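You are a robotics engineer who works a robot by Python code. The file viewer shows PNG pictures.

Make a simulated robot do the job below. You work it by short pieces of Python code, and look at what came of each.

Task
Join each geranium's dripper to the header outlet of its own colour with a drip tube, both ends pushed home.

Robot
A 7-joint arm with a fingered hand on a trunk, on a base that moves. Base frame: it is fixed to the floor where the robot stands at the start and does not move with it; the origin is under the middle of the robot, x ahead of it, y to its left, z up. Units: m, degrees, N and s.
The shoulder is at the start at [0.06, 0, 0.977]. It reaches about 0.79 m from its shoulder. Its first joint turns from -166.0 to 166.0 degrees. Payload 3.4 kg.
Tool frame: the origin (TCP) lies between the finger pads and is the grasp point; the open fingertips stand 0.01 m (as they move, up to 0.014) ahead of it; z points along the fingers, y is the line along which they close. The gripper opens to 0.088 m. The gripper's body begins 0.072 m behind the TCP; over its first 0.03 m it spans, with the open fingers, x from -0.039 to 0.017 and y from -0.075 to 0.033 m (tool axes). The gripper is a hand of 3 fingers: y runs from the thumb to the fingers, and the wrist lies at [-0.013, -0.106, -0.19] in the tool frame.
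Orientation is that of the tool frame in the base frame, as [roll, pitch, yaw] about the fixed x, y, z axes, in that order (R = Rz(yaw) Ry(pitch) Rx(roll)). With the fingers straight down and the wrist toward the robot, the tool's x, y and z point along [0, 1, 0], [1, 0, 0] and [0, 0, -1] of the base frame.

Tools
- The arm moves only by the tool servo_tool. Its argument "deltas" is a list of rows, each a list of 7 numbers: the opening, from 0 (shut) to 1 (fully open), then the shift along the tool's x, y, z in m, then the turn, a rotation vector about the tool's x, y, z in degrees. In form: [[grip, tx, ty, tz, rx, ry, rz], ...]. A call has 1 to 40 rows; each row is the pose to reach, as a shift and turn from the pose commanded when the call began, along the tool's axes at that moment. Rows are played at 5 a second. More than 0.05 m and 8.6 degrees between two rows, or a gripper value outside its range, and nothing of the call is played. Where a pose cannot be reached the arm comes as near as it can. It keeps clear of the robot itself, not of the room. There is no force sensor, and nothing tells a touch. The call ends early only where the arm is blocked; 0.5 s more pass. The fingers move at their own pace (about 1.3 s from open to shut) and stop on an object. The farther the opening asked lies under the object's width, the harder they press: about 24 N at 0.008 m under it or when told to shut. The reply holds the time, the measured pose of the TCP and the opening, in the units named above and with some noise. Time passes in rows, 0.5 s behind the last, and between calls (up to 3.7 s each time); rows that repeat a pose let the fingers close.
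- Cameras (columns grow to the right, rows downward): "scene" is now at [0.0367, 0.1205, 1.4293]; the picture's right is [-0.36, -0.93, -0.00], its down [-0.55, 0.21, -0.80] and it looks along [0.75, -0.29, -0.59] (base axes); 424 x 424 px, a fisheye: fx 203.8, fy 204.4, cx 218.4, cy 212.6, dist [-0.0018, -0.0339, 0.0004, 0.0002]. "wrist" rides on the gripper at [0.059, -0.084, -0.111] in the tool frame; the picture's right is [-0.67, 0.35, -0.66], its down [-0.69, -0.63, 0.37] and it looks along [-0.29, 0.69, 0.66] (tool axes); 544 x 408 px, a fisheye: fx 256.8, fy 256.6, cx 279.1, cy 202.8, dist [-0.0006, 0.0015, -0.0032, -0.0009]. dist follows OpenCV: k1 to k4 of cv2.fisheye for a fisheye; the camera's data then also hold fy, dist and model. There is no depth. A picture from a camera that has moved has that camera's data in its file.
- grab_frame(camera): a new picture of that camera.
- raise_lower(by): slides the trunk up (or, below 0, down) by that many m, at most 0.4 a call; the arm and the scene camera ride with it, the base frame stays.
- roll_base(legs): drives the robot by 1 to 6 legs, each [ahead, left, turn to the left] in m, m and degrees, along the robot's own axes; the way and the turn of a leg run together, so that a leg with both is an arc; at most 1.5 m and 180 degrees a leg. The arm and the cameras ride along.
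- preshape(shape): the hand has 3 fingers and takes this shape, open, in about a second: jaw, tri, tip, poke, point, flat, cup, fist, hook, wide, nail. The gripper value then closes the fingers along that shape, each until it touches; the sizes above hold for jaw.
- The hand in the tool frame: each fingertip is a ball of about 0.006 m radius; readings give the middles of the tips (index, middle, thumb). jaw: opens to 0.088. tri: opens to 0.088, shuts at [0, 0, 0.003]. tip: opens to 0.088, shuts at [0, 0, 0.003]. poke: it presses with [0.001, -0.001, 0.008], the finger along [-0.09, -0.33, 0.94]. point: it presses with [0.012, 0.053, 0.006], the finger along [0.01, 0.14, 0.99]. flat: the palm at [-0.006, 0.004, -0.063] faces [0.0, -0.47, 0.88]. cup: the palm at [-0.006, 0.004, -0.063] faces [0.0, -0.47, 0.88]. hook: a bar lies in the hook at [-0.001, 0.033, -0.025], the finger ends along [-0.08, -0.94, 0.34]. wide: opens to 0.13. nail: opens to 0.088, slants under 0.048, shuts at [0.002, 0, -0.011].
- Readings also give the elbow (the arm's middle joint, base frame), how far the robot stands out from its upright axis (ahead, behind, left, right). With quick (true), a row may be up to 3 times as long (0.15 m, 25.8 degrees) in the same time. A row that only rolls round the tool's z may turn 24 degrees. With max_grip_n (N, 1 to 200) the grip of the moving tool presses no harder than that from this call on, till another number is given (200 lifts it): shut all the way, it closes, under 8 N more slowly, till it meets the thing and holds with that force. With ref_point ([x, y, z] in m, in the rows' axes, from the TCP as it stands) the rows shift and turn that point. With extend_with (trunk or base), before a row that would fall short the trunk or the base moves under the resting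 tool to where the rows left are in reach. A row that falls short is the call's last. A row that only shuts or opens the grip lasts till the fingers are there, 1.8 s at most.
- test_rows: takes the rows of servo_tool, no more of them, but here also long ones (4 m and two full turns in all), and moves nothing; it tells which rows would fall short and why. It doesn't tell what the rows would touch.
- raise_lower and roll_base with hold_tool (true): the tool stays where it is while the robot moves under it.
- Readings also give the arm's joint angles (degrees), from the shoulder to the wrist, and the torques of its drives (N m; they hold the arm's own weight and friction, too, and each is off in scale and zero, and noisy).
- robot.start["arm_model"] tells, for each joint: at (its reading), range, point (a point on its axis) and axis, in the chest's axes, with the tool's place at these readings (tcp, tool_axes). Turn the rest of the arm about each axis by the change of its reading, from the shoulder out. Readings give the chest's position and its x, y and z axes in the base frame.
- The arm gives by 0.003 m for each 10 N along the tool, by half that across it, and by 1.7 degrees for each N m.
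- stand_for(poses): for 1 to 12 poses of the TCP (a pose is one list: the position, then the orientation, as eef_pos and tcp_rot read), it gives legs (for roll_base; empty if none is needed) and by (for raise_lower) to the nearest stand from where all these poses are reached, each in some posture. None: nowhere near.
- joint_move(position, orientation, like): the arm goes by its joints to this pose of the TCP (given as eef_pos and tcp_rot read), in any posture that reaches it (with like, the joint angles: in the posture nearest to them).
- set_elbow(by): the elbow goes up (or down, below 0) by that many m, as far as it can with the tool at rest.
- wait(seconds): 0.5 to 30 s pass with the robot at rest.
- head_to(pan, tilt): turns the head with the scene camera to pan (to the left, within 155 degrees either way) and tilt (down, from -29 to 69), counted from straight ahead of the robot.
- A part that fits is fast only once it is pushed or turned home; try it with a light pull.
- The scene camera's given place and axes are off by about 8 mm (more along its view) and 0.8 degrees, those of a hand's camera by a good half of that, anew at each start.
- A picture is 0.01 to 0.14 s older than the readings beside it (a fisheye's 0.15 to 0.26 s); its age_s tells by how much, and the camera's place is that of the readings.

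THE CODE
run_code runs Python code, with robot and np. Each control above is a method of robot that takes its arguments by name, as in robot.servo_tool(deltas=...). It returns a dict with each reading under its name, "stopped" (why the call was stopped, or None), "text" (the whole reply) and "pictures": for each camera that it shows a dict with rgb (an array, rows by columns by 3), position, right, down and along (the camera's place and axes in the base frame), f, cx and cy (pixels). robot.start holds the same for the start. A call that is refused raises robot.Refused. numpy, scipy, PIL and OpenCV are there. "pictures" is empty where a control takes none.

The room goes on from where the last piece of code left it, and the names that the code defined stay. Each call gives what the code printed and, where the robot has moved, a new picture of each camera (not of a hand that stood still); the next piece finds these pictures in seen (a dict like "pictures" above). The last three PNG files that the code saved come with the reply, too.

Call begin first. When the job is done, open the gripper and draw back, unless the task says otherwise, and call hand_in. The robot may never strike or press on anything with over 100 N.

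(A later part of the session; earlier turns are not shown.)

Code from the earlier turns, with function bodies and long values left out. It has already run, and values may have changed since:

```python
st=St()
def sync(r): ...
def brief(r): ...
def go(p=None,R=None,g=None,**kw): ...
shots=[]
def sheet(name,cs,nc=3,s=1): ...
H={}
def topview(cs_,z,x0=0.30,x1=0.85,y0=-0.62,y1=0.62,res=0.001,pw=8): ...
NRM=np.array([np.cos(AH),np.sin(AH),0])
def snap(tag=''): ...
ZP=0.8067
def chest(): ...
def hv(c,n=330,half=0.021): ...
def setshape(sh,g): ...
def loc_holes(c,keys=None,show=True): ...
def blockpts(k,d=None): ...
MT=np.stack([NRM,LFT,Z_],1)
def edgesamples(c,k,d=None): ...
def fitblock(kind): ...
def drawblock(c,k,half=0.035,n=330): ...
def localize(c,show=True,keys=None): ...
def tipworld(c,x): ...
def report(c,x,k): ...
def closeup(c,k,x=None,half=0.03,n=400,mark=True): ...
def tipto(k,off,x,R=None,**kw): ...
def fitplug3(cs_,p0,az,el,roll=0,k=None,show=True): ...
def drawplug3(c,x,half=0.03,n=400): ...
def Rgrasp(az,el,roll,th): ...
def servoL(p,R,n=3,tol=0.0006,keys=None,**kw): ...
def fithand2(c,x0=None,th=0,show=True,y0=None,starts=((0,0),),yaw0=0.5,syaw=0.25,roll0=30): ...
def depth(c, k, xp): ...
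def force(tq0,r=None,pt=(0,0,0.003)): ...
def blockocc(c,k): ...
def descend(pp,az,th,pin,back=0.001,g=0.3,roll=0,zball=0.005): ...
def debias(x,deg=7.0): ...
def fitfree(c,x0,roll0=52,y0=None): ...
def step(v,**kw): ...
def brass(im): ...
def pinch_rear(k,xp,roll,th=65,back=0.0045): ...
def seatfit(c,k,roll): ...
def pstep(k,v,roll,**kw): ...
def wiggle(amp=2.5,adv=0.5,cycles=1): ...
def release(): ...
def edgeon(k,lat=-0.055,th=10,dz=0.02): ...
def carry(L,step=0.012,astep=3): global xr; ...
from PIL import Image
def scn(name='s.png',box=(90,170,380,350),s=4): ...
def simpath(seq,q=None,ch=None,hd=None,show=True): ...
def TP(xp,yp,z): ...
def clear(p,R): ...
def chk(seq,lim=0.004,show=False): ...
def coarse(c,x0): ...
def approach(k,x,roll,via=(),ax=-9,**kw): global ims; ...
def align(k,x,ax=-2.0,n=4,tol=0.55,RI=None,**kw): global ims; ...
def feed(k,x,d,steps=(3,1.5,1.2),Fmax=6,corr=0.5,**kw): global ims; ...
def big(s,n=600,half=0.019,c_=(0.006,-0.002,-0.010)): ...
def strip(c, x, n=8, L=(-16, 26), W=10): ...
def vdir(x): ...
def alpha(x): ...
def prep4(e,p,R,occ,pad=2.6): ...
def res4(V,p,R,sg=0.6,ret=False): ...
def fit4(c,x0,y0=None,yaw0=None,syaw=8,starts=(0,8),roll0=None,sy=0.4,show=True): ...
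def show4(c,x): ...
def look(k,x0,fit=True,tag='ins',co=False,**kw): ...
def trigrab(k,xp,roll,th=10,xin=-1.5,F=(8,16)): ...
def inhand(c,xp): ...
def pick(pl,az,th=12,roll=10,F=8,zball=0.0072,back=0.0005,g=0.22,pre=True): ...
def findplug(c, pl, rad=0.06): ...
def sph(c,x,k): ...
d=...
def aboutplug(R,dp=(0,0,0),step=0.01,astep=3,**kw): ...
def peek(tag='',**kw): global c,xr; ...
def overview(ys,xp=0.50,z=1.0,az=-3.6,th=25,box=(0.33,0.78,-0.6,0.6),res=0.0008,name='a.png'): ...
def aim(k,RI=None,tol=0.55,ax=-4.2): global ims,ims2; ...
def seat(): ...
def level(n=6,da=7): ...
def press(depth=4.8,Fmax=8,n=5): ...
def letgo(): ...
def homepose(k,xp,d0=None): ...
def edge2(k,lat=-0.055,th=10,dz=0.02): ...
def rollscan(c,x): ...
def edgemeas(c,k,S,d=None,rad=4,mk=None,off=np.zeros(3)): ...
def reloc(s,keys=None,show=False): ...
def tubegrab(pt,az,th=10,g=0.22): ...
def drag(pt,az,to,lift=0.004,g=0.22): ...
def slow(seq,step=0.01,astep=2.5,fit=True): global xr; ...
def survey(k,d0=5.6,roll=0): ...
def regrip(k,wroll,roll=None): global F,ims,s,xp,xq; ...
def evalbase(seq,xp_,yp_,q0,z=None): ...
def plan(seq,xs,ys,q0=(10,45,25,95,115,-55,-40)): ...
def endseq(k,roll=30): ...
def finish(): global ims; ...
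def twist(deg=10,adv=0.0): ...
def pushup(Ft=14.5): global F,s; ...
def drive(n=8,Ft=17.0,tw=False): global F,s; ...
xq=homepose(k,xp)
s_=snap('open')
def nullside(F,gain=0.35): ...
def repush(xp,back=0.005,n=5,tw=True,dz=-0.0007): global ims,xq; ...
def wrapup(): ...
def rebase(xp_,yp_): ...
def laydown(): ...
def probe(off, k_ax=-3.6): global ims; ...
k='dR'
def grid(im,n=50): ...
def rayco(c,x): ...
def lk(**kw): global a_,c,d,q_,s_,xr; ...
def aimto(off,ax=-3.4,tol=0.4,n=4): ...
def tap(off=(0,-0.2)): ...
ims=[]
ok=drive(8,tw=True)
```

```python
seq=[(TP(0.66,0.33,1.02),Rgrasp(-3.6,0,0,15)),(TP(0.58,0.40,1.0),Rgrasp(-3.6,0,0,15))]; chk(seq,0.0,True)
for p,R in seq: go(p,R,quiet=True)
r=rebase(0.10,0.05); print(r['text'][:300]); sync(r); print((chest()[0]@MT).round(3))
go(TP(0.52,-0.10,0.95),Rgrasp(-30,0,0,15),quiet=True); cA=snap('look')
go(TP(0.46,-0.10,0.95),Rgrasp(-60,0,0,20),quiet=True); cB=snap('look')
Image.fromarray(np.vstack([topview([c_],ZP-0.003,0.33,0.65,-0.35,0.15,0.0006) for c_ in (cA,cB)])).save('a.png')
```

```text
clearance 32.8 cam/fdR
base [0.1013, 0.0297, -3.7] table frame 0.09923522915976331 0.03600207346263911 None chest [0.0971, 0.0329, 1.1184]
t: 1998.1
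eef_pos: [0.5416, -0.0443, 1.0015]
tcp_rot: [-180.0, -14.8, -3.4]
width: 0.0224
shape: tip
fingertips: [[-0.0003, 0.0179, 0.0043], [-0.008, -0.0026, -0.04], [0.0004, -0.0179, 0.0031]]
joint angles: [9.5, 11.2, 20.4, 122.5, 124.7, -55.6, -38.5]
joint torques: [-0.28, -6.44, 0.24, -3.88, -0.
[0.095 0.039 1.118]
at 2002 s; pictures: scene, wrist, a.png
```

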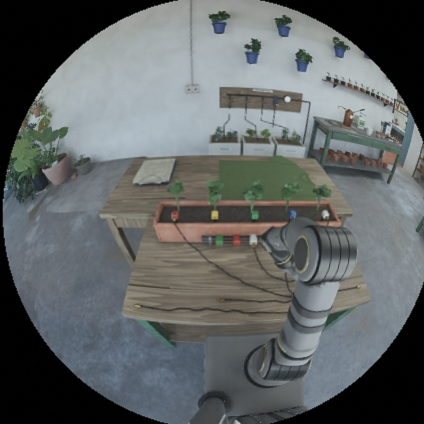

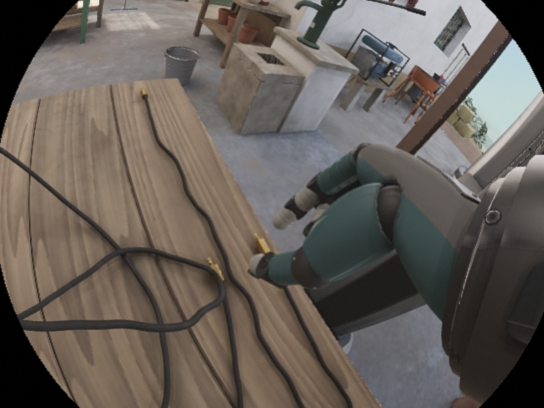

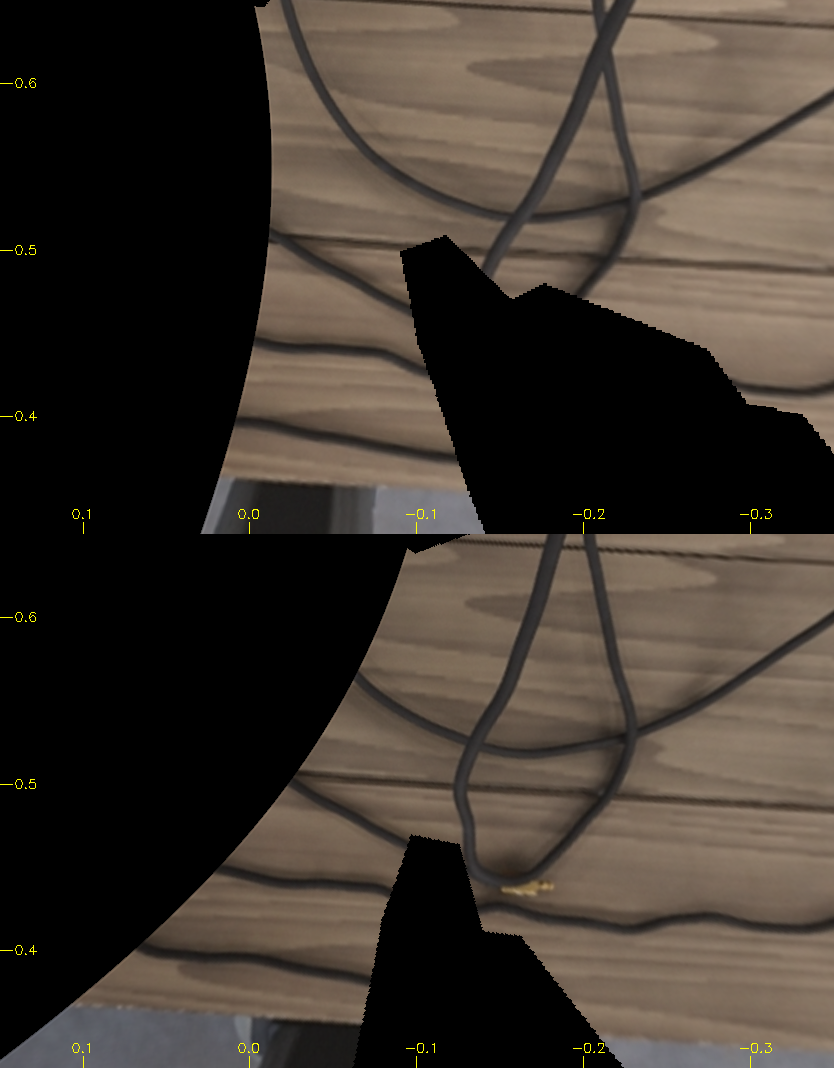

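```python
setshape('nail',0.25)
simpath([(TP(0.54,0.10,0.93),Rgrasp(20,0,0,12)),(np.array([0.55,0.07,0.85]),Rgrasp(55,0,0,10)),(np.array([0.55,0.07,0.80]),Rgrasp(55,0,0,10)),(np.array([0.50,0.25,0.806]),Rgrasp(60,0,0,10))])
go(TP(0.52,0.07,0.93),Rgrasp(10,0,0,12),quiet=True); cA=snap('look'); localize(cA)
go(TP(0.52,0.05,0.90),Rgrasp(45,0,0,12),quiet=True); cB=snap('look')
Image.fromarray(np.vstack([topview([c_],ZP-0.003,0.40,0.72,-0.1,0.4,0.0006) for c_ in (cA,cB)])).save('a.png')
```

```text
[0.545 0.066 0.93 ] margin 20.7 err mm 0.0 [ -2.  22.  25. 126. 109. -50. -29.]
[0.55 0.07 0.85] margin 15.1 err mm 0.0 [  1.  33.  17. 132.  57. -33. -15.]
[0.55 0.07 0.8 ] margin 17.0 err mm 0.0 [  1.  45.  17. 128.  47. -39.  -8.]
[0.5   0.25  0.806] margin 19.2 err mm 0.0 [-21.  50.  29. 119.  74. -52. -16.]
 loc {'oG': 14, 'oR': 26, 'oW': 21, 'dG': 0} corr [-0.6   0.65 -0.34 -0.02 -0.   -0.  ] sd [0.6  0.48 0.65] med 0.12
at 2010 s; pictures: scene, wrist, a.png
```

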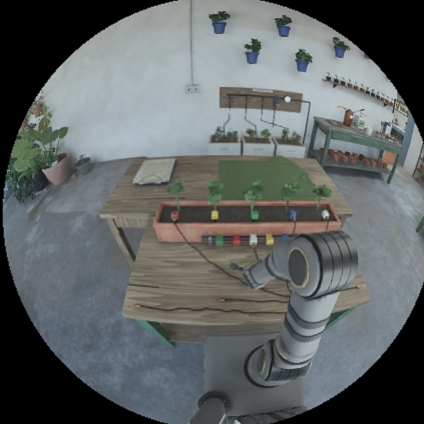

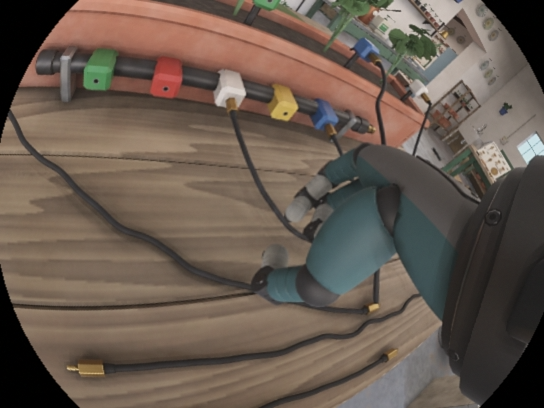

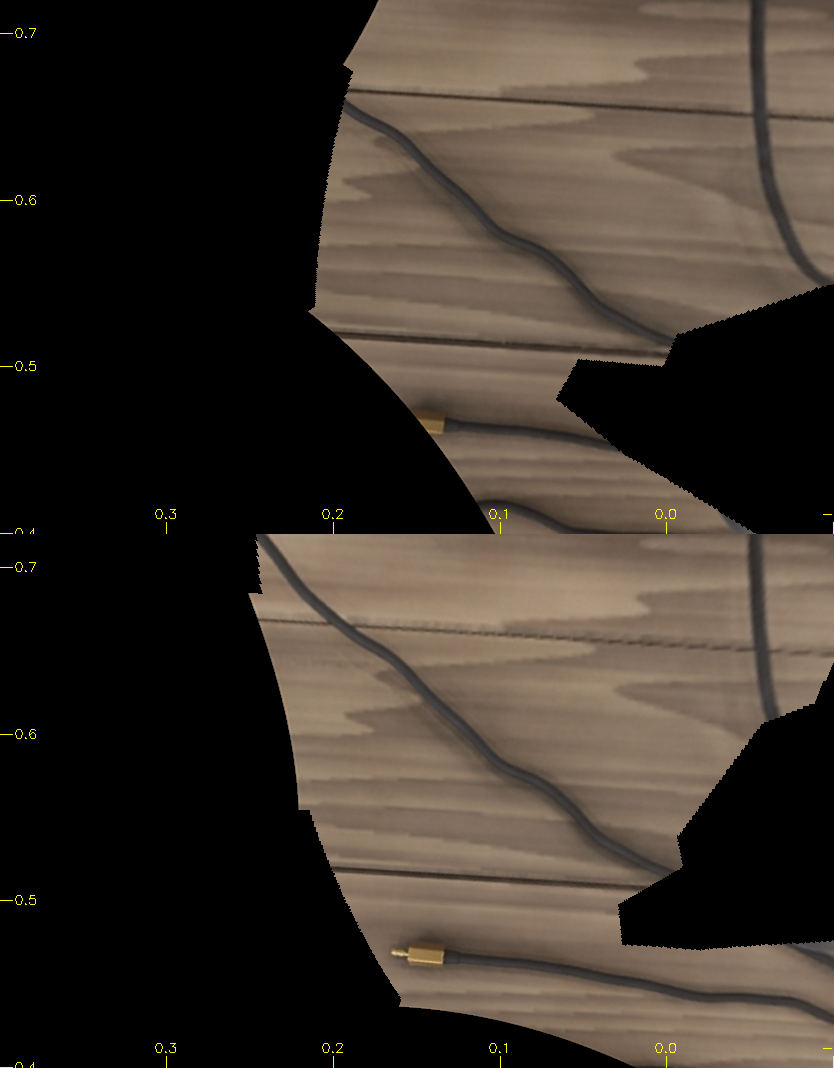

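```python
st.dp=np.zeros(3); st.dR=np.eye(3)
b,s=drag(np.array([0.593,0.112]),45,[(0.555,0.19,52),(0.52,0.29,58)])
sheet('b.png',[hv(b),hv(s)],2)
go(TP(0.50,0.22,0.92),Rgrasp(0,0,0,12),quiet=True); cA=snap('look')
go(TP(0.50,0.02,0.92),Rgrasp(-50,0,0,12),quiet=True); cB=snap('look')
Image.fromarray(np.vstack([topview([c_],ZP-0.003,0.38,0.68,-0.15,0.4,0.0006) for c_ in (cA,cB)])).save('a.png')
```

```text
servo err [ 1.2 -1.7 -0.8] [0.18 0.11 0.06] read [ 0.6 -0.3 -0.5]
  servo err [-0.3  0.6  1. ] [ 0.06 -0.08  0.  ] read [-0.7  1.4  0.6]
down w 0.0194 tool [[1.7, 16.0, -9.4], [-8.2, -3.5, -38.7], [1.8, -16.4, -11.8]] wz [4.3, 31.4, 6.6]
   lag [-0.8  0.3  0.2] F [ 0.5 -0.8 -5.4]
grip w 0.0029 tool [[3.1, 4.9, -10.2], [-7.0, -3.3, -40.7], [2.8, -10.0, -11.2]] wz [5.0, 33.3, 5.9]
lift w 0.0016 tool [[3.1, 4.9, -10.2], [-7.0, -3.1, -44.6], [2.1, -10.1, -11.1]] wz [12.2, 44.3, 12.9]
drag w 0.0015 tool [[3.1, 4.9, -10.2], [-7.0, -3.1, -44.6], [2.1, -10.1, -11.1]] wz [19.1, 51.3, 19.9]
at 2034 s; pictures: scene, wrist, b.png, a.png
```

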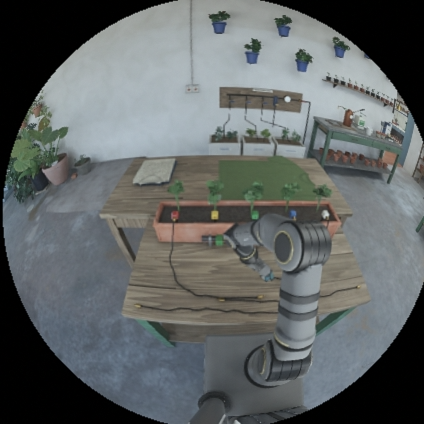

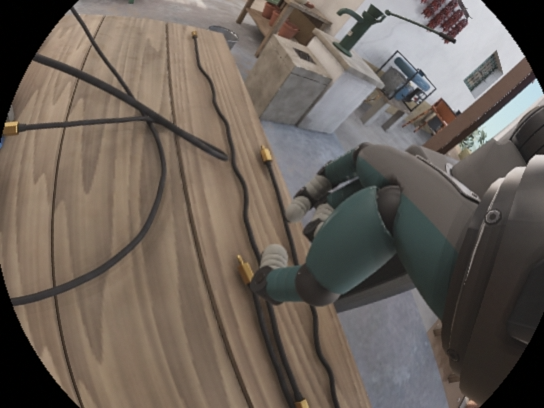

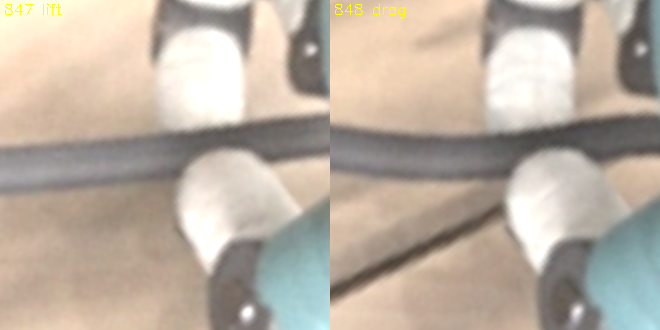

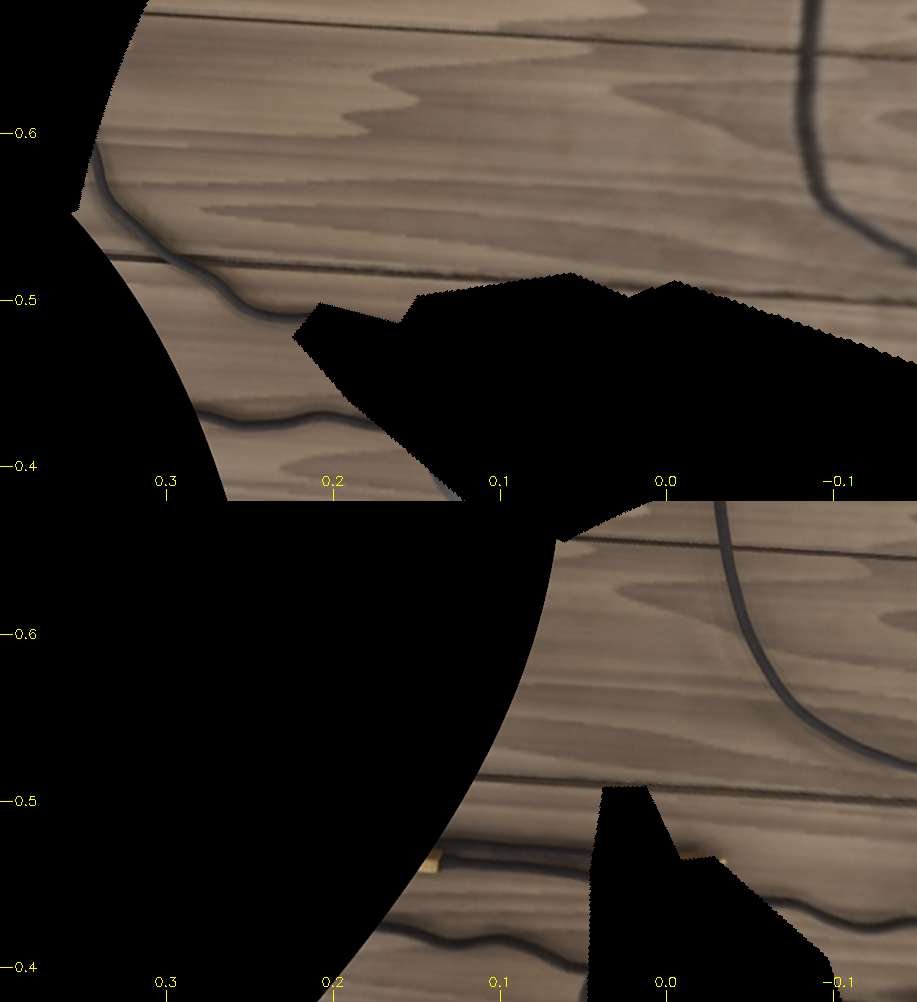

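```python
go(TP(0.465,0.065,0.87),Rgrasp(-90,0,0,12),quiet=True); cA=snap('look'); brief(st.last)
pl,az=findplug(cA,[0.465,-0.02],0.04); print(pl,az)
Image.fromarray(topview([cA],ZP-0.002,0.40,0.54,-0.12,0.08,0.0002)).save('a.png')
```

```text
t 2036.5 pos [0.4689 0.0357 0.872 ] rpy [-179.9, -11.9, -89.9] w 0.0221 err mm [0.7 0.  2. ] deg [ 0.1 -0.1  0.1] q [12.4, 48.6, 29.7, 98.8, 156.1, -79.5, 29.9] stop None
[([0.464, -0.014], -85, 547)]
[ 0.4641 -0.0139  0.8067] -85.3331611046208
at 2036 s; pictures: scene, wrist, a.png
```

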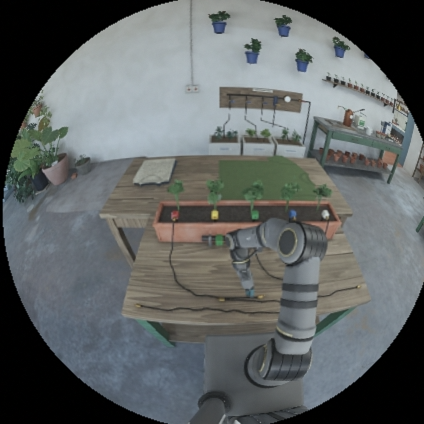

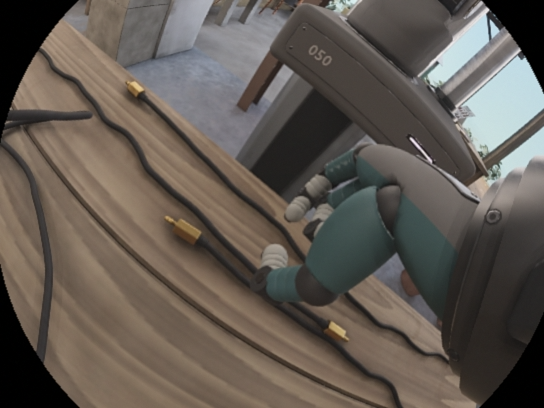

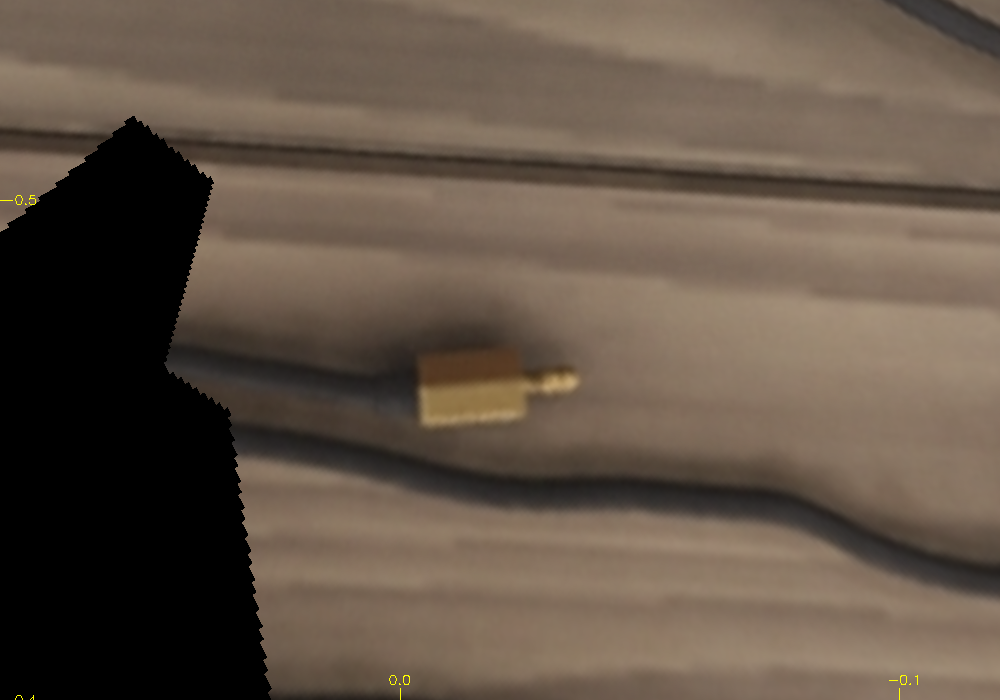

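```python
o=simpath([(np.r_[pl[:2],0.83],Rgrasp(az,0,10,12)),(np.r_[pl[:2],0.795],Rgrasp(az,0,10,12)),(TP(0.50,0.0,0.825),Rgrasp(-45,0,10,12)),(TP(0.675,0.102,0.84),Rgrasp(-3.6,0,10,8))])
assert min(a[0] for a in o)>3
xr,azp=pick(pl,az,th=12,back=0.002,zball=0.0066,g=0.2); st.roll0=rollscan(shots[-1],xr); xr[5]=st.roll0; xr=fit4(shots[-1],xr,yaw0=0,syaw=4)
Image.fromarray(show4(shots[-1],xr)).save('b.png')
```

```text
[ 0.464 -0.014  0.83 ] margin 12.5 err mm 0.0 [ 17.  46.  26. 110. 147. -61.  28.]
[ 0.464 -0.014  0.795] margin 20.0 err mm 0.0 [ 15.  52.  24. 107. 144. -58.  30.]
[ 0.499 -0.031  0.825] margin 23.0 err mm 0.0 [ 14.  44.  24. 114. 125. -56.   7.]
[0.68  0.059 0.84 ] margin 38.5 err mm 0.0 [  3.  64.  30.  71. 117. -67. -38.]
plug [464.3 -14.7 806.7 -85.1]
  servo err [-1.9  1.7  0.1] [-0.04 -0.26 -0.08] read [-1.4  3.5 -0.2]
  servo err [ 1.1  1.6 -1.1] [ 0.01  0.25 -0.02] read [ 1.1  1.7 -1.4]
down w 0.0175 tool [[2.5, 13.1, -11.2], [-6.8, -2.7, -39.7], [1.6, -14.9, -11.0]] wz [8.1, 36.4, 12.6]
   lag [-1.1  0.1  4. ] F [  0.7  -2.  -10.2]
grip w 0.0091 tool [[2.9, 8.9, -12.7], [-7.2, -2.1, -49.3], [1.9, -11.9, -11.6]] wz [11.1, 46.1, 13.4]
lift w 0.0071 tool [[3.0, 9.0, -10.2], [-7.2, -2.1, -49.3], [1.9, -11.9, -11.6]] wz [8.8, 46.3, 13.6]
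lift w 0.0072 tool [[3.0, 9.0, -10.2], [-7.2, -2.1, -49.3], [1.9, -11.9, -11.6]] wz [28.0, 65.5, 32.8]
  859 lift c [ 1.8 -1.4 -8. ] pitch,yaw,roll [12.1  1.8 48.9] alpha 11.7 cost 119.4
rollscan [114.8 123.8 128.3 127.7 122.7 119. ]
  859 lift c [ 1.5 -1.4 -7.3] pitch,yaw,roll [11.7  1.6 59.1] alpha 12.2 cost 113.7
at 2048 s; pictures: scene, wrist, a.png, b.png
```

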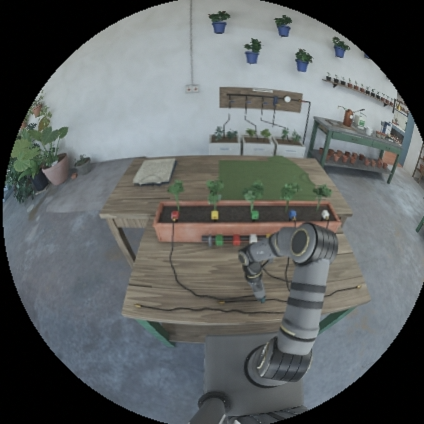

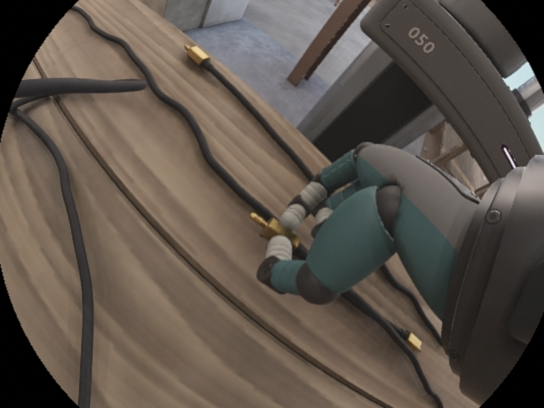

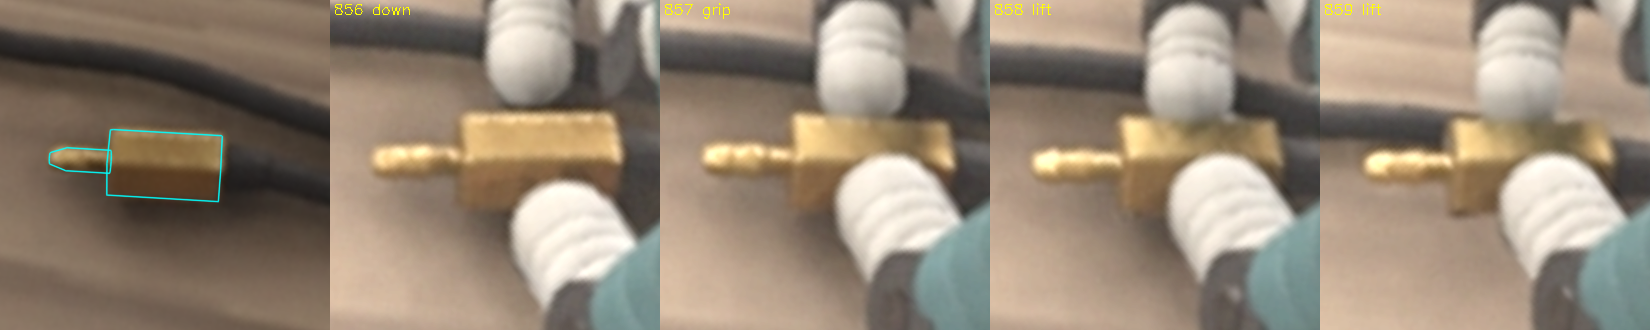

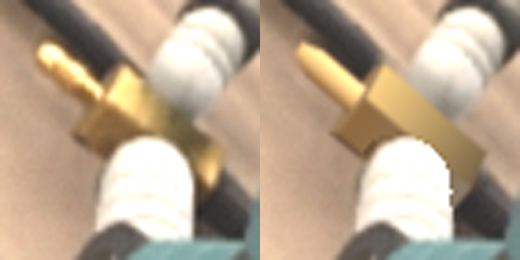

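```python
ims=[]; k='oR'; st.yaw0=0; st.tq0=None; print(st.p@MT)
slow([(TP(0.51,0.03,0.825),Rgrasp(-58,0,10,11)),(TP(0.565,0.065,0.83),Rgrasp(-30,0,10,11)),(TP(0.625,0.095,0.835),Rgrasp(-8,0,10,10)),(TP(0.672,0.103,0.841),Rgrasp(-3.6,0,10,9))])
sheet('a.png',ims,5); Image.fromarray(show4(shots[-1],xr)).save('b.png')
print([(c_['tips'][[0,2],1]*1e3).round(1).tolist() for c_ in shots[-7:]])
```

```text
[0.4661 0.0163 0.817 ]
  860 carry c [ 0.9 -0.8 -6.4] pitch,yaw,roll [11.8  0.7 62. ] alpha 12.7 cost 68.6
    w 0.0071 az,el [-55.  -1.]
  861 carry c [ 0.9 -0.8 -6.6] pitch,yaw,roll [ 8.8 -1.8 60. ] alpha 16.7 cost 71.4
    w 0.0071 az,el [-25.   3.]
  862 carry c [ 0.9 -0.7 -6.5] pitch,yaw,roll [12.5  1.6 62.2] alpha 11.6 cost 59.8
    w 0.0071 az,el [-6. -3.]
  863 carry c [ 1.  -0.9 -6.7] pitch,yaw,roll [11.4  0.9 62.3] alpha 12.9 cost 67.6
    w 0.0071 az,el [-1. -3.]
[[8.9, -11.9], [9.0, -11.9], [9.0, -11.9], [9.0, -10.6], [9.0, -10.6], [9.0, -10.6], [9.0, -10.6]]
at 2059 s; pictures: scene, wrist, a.png, b.png
```

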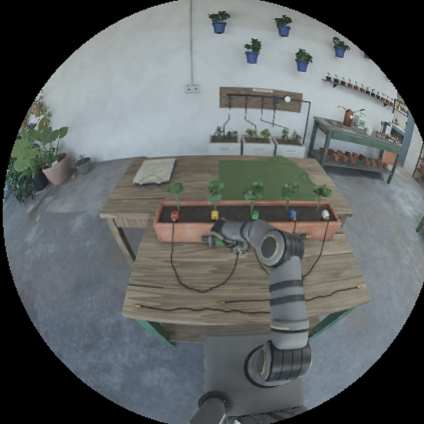

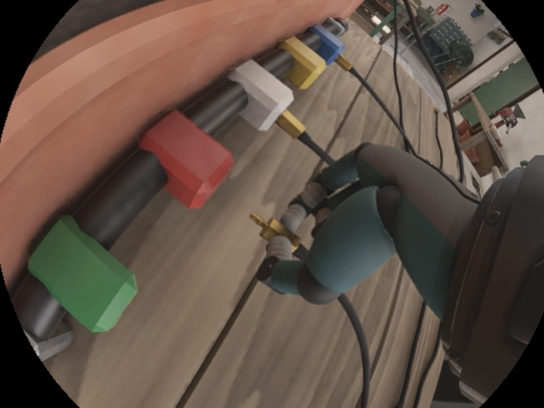

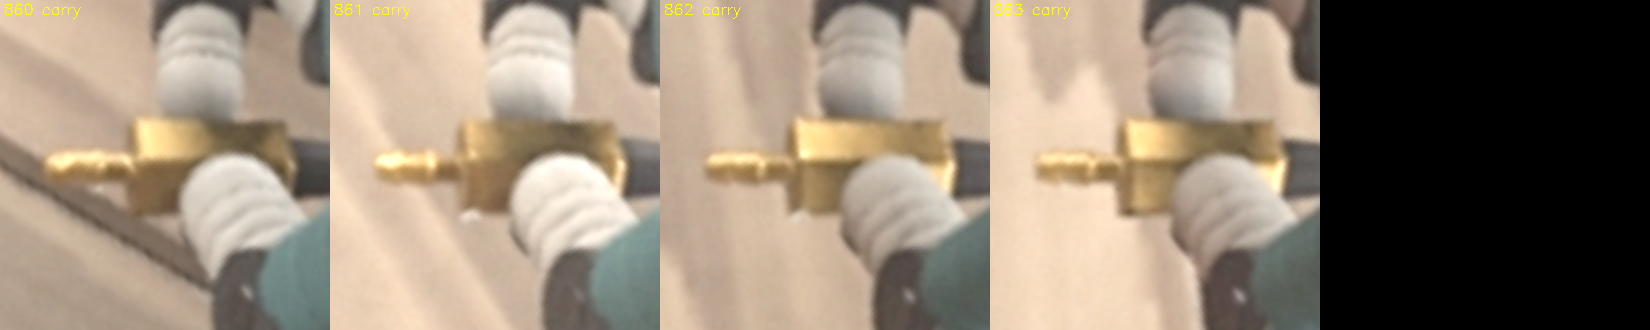

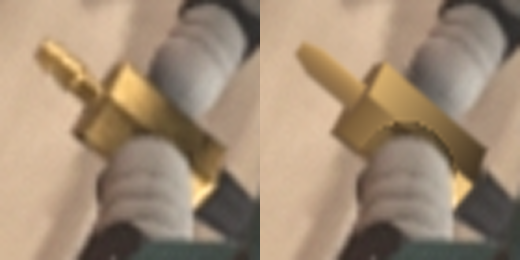

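```python
ims=[];ims2=[]; st.roll0=60; st.y0=-1.7; st.tq0=st.last['joint torques']
lk(co=True); step(np.array([-9,0,0])-s_); lk()
off=np.array([-0.1,-0.2]); ok=aimto(off,ax=-4.0,n=5); print(ok)
if ok: ok=tap(off); print(ok)
sheet('a.png',ims,5); sheet('b.png',ims2[-3:],3)
```

```text
864 ins c [ 1.5 -1.7 -7.7] pitch,yaw,roll [11.5  1.5 61.7] alpha 12.5 cost 67.5
   ball [-26.1   0.5   0.3] app,ray,perp [-26.1  -0.5   0.3] az,el [-1. -2.] hand [-45.3   0.4  -6.9] w 0.0071 F [-0.  -0.1 -0.1]
  865 ins c [ 1.4 -1.7 -7.7] pitch,yaw,roll [11.7  1.  61.1] alpha 12.7 cost 70.3
   ball [-7.9  1.3  0.2] app,ray,perp [-8.  -0.8  1. ] az,el [-0. -3.] hand [-27.1   1.1  -6.9] w 0.0071 F [ 0.  -0.   0.6]
  866 ins c [ 2.  -1.7 -7.7] pitch,yaw,roll [10.9  3.2 60.2] alpha 11.7 cost 86.0
   ball [-4.3 -0.9 -0.3] app,ray,perp [-4.2  0.7 -0.7] az,el [-3. -2.] hand [-24.   -0.3  -7.7] w 0.0069 F [ 0.  -0.1  0.7]
  867 ins c [ 2.1 -1.7 -7.5] pitch,yaw,roll [10.   3.6 60.1] alpha 12.0 cost 75.5
   ball [-3.6 -0.9 -0.3] app,ray,perp [-3.5  0.7 -0.6] az,el [-3. -1.] hand [-23.3  -0.1  -7.8] w 0.0068 F [0.2 0.  0.2]
  868 ins c [ 2.1 -1.7 -7.5] pitch,yaw,roll [10.   3.7 60.2] alpha 12.0 cost 82.0
   ball [-3.6 -0.2  0. ] app,ray,perp [-3.6  0.1 -0.2] az,el [-3. -1.] hand [-23.4   0.6  -7.4] w 0.0068 F [0.  0.  0.5]
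True
  869 ins c [ 1.8 -1.7 -7.3] pitch,yaw,roll [11.1  2.5 61.1] alpha 12.0 cost 69.4
   ball [-2.3  0.2 -0.8] app,ray,perp [-2.2  0.6  0.5] az,el [-2. -2.] hand [-21.8   0.5  -7.8] w 0.0066 F [ 0.1 -0.1  0. ]
  870 ins c [ 1.7 -1.7 -7.5] pitch,yaw,roll [10.   1.8 61.7] alpha 13.4 cost 64.5
   ball [-1.3  0.1  0.2] app,ray,perp [-1.4 -0.2 -0. ] az,el [-2. -1.] hand [-20.8   0.2  -7.3] w 0.0062 F [ 0.  -0.1  0.3]
  871 ins c [ 1.6 -1.7 -7.6] pitch,yaw,roll [ 9.1  2.5 60.7] alpha 13.6 cost 64.9
   ball [-0.6  0.1  0.1] app,ray,perp [-0.6 -0.2  0. ] az,el [-2. -0.] hand [-20.    0.6  -7.7] w 0.0062 F [ 1.5  0.5 -0. ]
False
at 2068 s; pictures: scene, wrist, a.png, b.png
```

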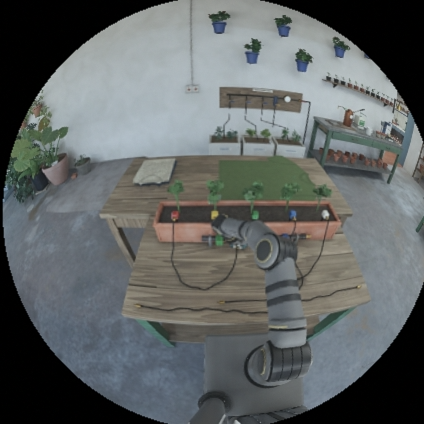

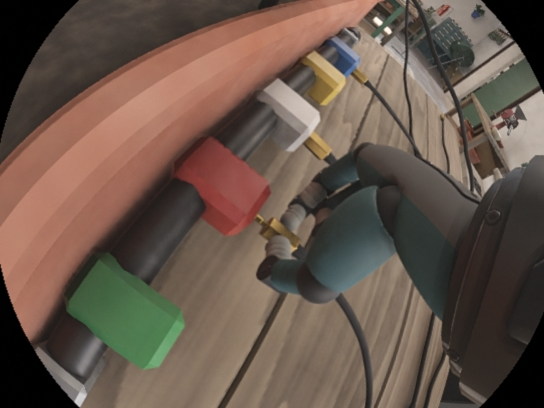

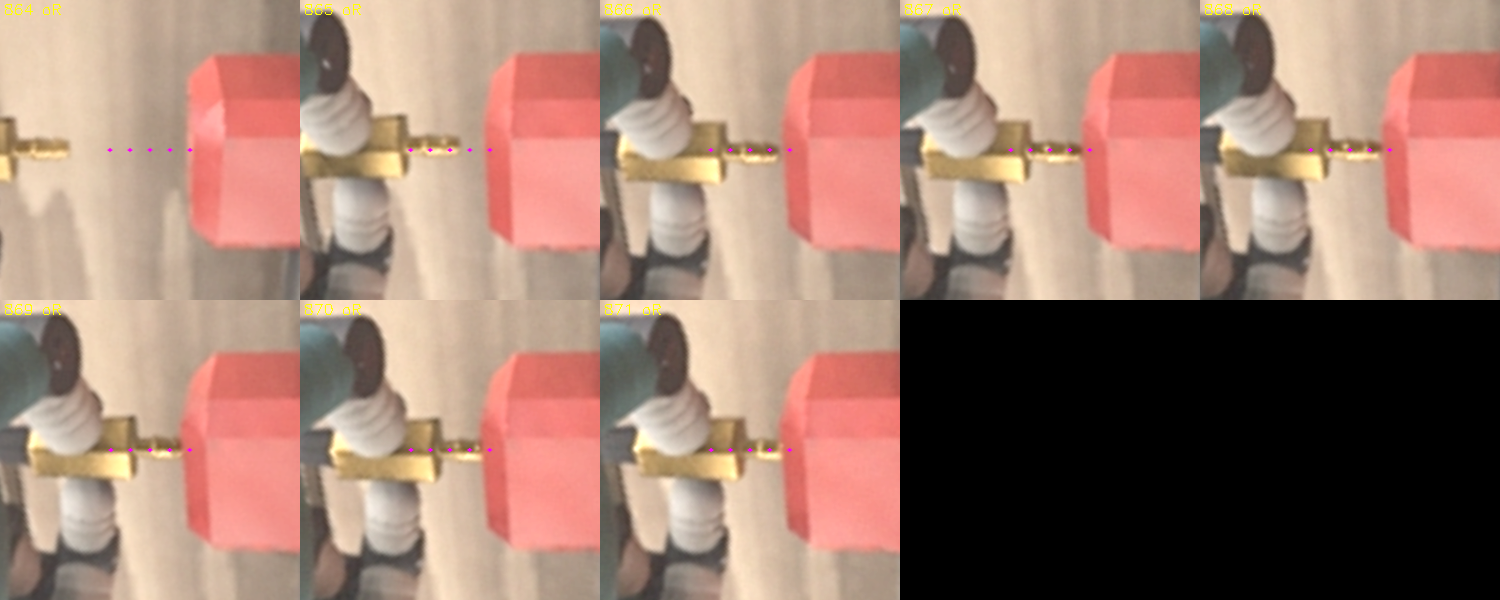

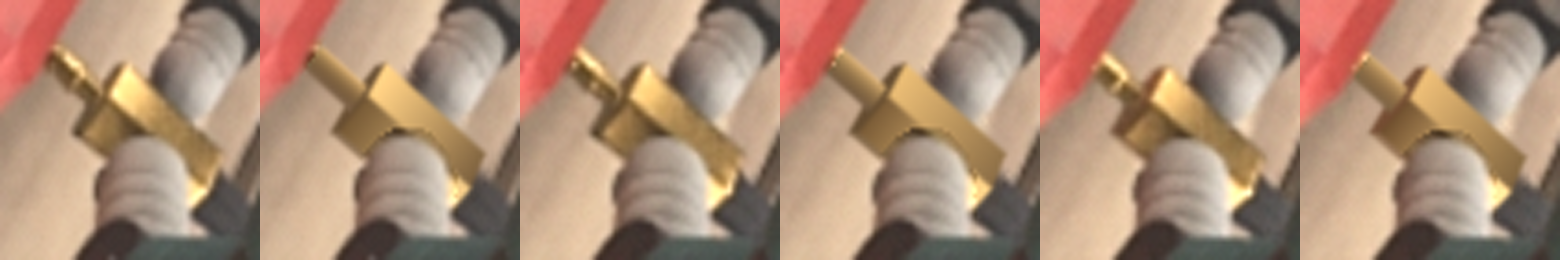

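```python
ims=[];ims2=[]; st.Fg=8
ok=press(depth=5.0,Fmax=9,n=9); print(ok,d)
sheet('a.png',ims,5)
```

```text
872 ins c [ 1.2 -1.7 -7.5] pitch,yaw,roll [ 8.5  0.  60.8] alpha 15.8 cost 67.6
   ball [ 0.4  0.1 -0.1] app,ray,perp [0.4 0.  0.2] az,el [-0.  0.] hand [-18.5  -0.2  -8. ] w 0.0061 F [ 1.  -0.3 -0.7]
  873 ins c [ 0.9 -1.7 -7.7] pitch,yaw,roll [ 8.8  0.6 60.2] alpha 15.3 cost 60.3
   ball [0.9 0.3 0.3] app,ray,perp [ 0.8 -0.4  0.1] az,el [-1. -0.] hand [-17.8   0.2  -7.5] w 0.0061 F [ 4.3  0.6 -0.1]
  874 ins c [ 1.6 -1.6 -8.5] pitch,yaw,roll [ 7.8 -2.8 63.3] alpha 18.1 cost 60.0
   ball [1.8 0.7 1.2] app,ray,perp [ 1.6 -1.4  0.1] az,el [2. 2.] hand [-17.4  -0.2  -8.1] w 0.0053 F [ 5.2  0.1 -0.2]
  875 ins c [ 1.4 -1.6 -8.6] pitch,yaw,roll [ 8.  -2.8 64.6] alpha 18.0 cost 50.9
   ball [2.  0.9 1.7] app,ray,perp [ 1.7 -1.9 -0. ] az,el [2. 1.] hand [-17.   -0.   -7.6] w 0.0052 F [5.8 1.1 0.4]
  876 ins c [ 1.7 -1.6 -8.6] pitch,yaw,roll [ 8.2 -0.7 64.3] alpha 16.5 cost 54.8
   ball [3.5 0.8 1.9] app,ray,perp [ 3.2 -2.  -0.2] az,el [0. 1.] hand [-15.8   0.6  -7.4] w 0.0053 F [6.7 0.8 0.4]
True [5.4921 0.8338 1.8831]
at 2074 s; pictures: scene, wrist, a.png
```

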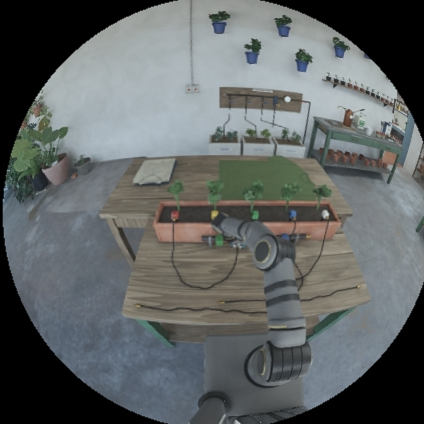

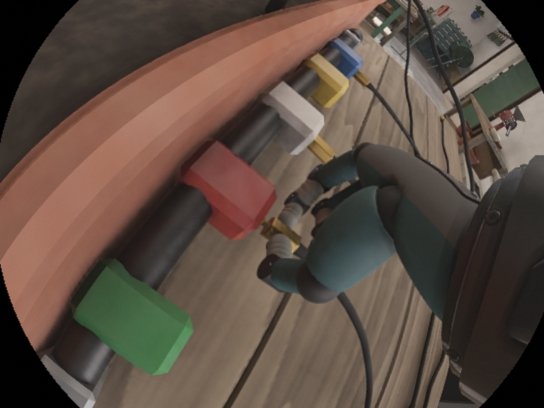

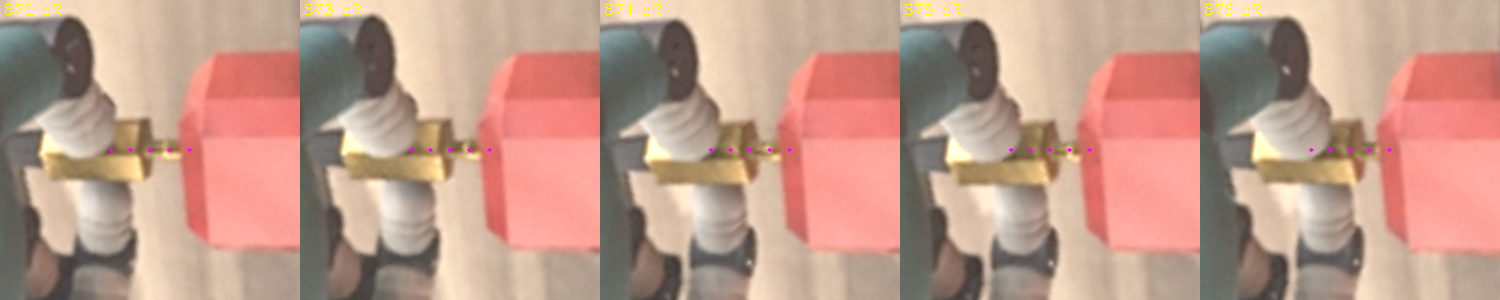

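```python
ims=[]; st.y0=None
letgo(); regrip(k,11.0); sheet('a.png',ims,5)
```

```text
plug [705.4  57.3 848.5  -4.4   4.6  13.4]
  tip-hole [ 5.1 -0.5 -0. ] rel az -0.8
centre [-15.8  -0.2  -1.7]
clearance 33.9 index/header
  servo err [-1.1  0.4 -1.2] [ 0.08 -0.   -0.27]
  servo err [-0.  -1.   0.5] [-0.   -0.16  0.19]
  servo err [-0.1 -0.5  0.3] [ 0.01 -0.16  0.2 ]
grip w 0.012 tool [[1.3, 9.7, 3.3], [-7.0, -1.5, -49.1], [0.3, -9.6, 1.7]] wz [41.5, 60.3, 54.0]
grip w 0.0101 tool [[0.8, 9.2, 1.7], [-7.0, -1.5, -49.1], [0.7, -8.9, 1.4]] wz [42.9, 61.1, 54.8]
F [ 0.8  0.  -1.9]
885 [2, 0, 0] depth,yaw [ 5.4 -2.2] moved [ 0.4 -0.1 -0.1] F [ 4.5 -0.5 -2.6] [[0.8, 9.2, 1.7], [0.7, -8.9, 1.4]]
886 [2, 0, 0] depth,yaw [ 5.3 -2.5] moved [ 1.  -0.   0.3] F [ 8.1 -0.4 -2.2] [[0.8, 9.2, 1.7], [-0.5, -9.5, 1.2]]
887 [2, 0, 0] depth,yaw [ 5.3 -2.5] moved [1.4 0.1 0.2] F [11.6  0.5 -2. ] [[0.8, 9.2, 1.7], [-0.4, -8.9, 0.8]]
888 [2, 0, 0] depth,yaw [ 5.3 -2.7] moved [ 1.7  0.2 -0.1] F [14.3  0.6 -1.9] [[0.8, 9.2, 1.7], [0.3, -9.6, 1.7]]
at 2098 s; pictures: scene, wrist, a.png
```

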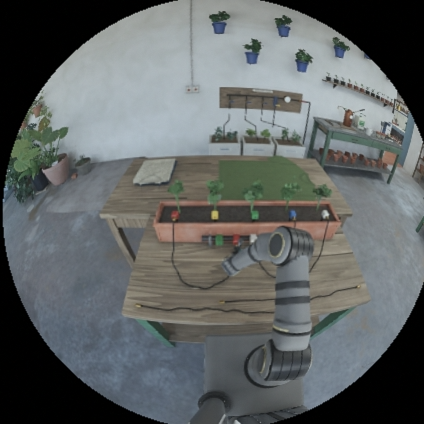

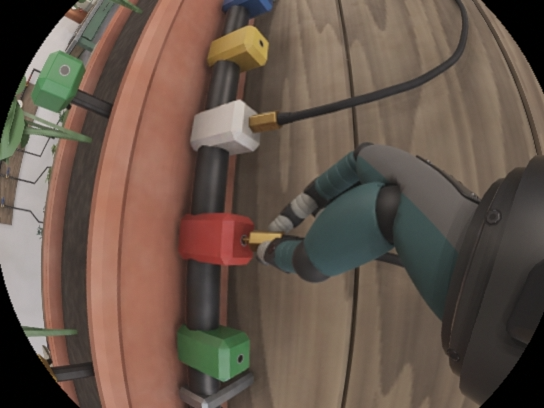

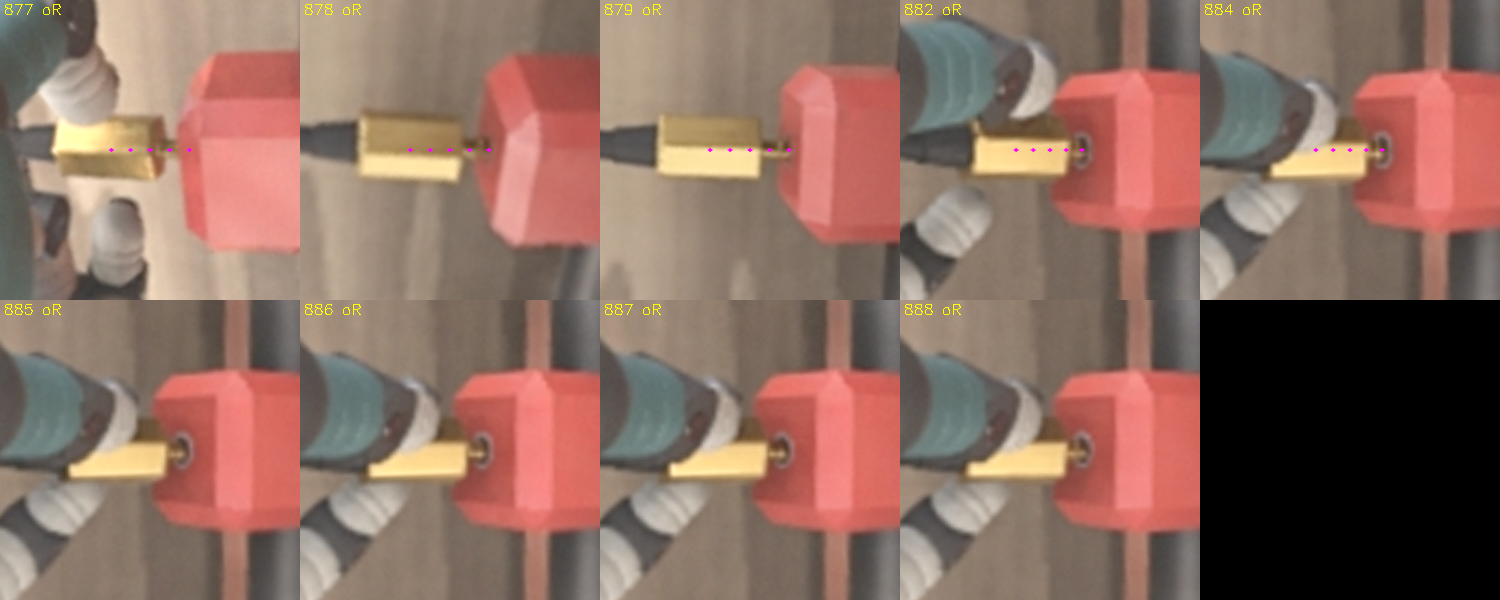

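```python
ims=[]; st.s0=4.5; step([0,0,1.2]); F,s=pstep(k,[0,0,0],xq[5]); ok=drive(5,tw=True); print(ok); sheet('a.png',ims,3)
```

```text
889 [0, 0, 0] depth,yaw [ 6.6 -2.5] moved [1.9 0.2 0.7] F [14.1  0.7 -0.8] [[0.8, 9.2, 1.7], [0.3, -9.6, 1.7]]
890 [0, 0, 0] depth,yaw [ 7.6 -0.8] moved [ 3.1 -0.2  1.1] F [13.9 -0.2 -2.4] [[0.8, 9.2, 1.7], [-0.2, -8.1, 2.0]]
891 [0, 0, 0] depth,yaw [10.3 -1. ] moved [ 5.6 -0.1  1.7] F [12.9 -0.9 -2.2] [[0.8, 9.2, 1.7], [1.3, -8.7, 2.6]]
892 [0, 0, 0] depth,yaw [11.3 -0.6] moved [ 6.9 -0.   2.1] F [13.3 -0.  -1. ] [[0.8, 9.2, 1.7], [1.3, -8.7, 2.6]]
893 [0, 0, 0] depth,yaw [12.8 -1.4] moved [8.9 0.  2.1] F [13.3 -0.9 -2.1] [[0.4, 7.5, 2.2], [1.3, -8.7, 2.6]]
894 [0, 0, 0] depth,yaw [12.6 -1.3] moved [ 9.4 -0.   2.3] F [16.3 -0.1 -2.7] [[0.4, 7.5, 2.2], [0.9, -8.9, 2.5]]
False
at 2116 s; pictures: scene, wrist, a.png
```

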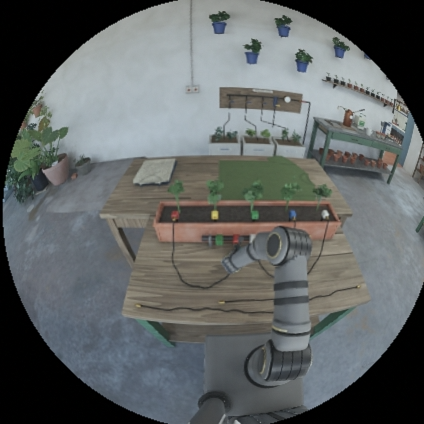

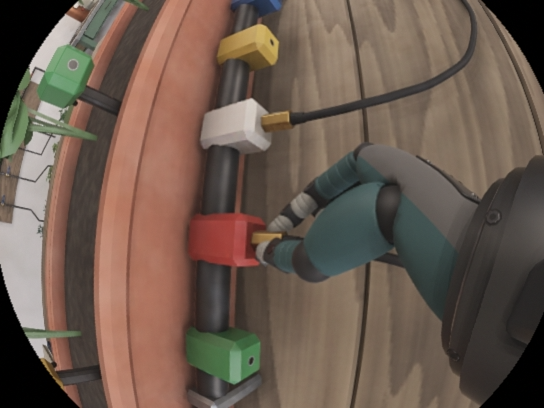

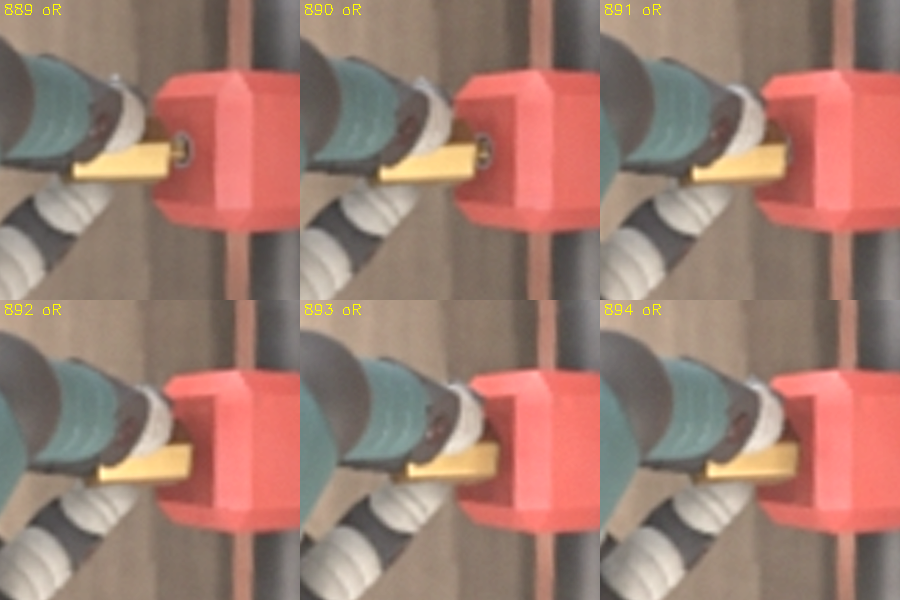

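```python
release(); go(H[k]-0.06*NRM+[0,0,0.06],Rgrasp(-3.6,0,0,30),quiet=True)
c,im=edge2(k,lat=-0.04,dz=0.035); Image.fromarray(im).save('b.png')
```

```text
cam ax mm -0.2 dist 0.16
at 2124 s; pictures: scene, wrist, b.png
```

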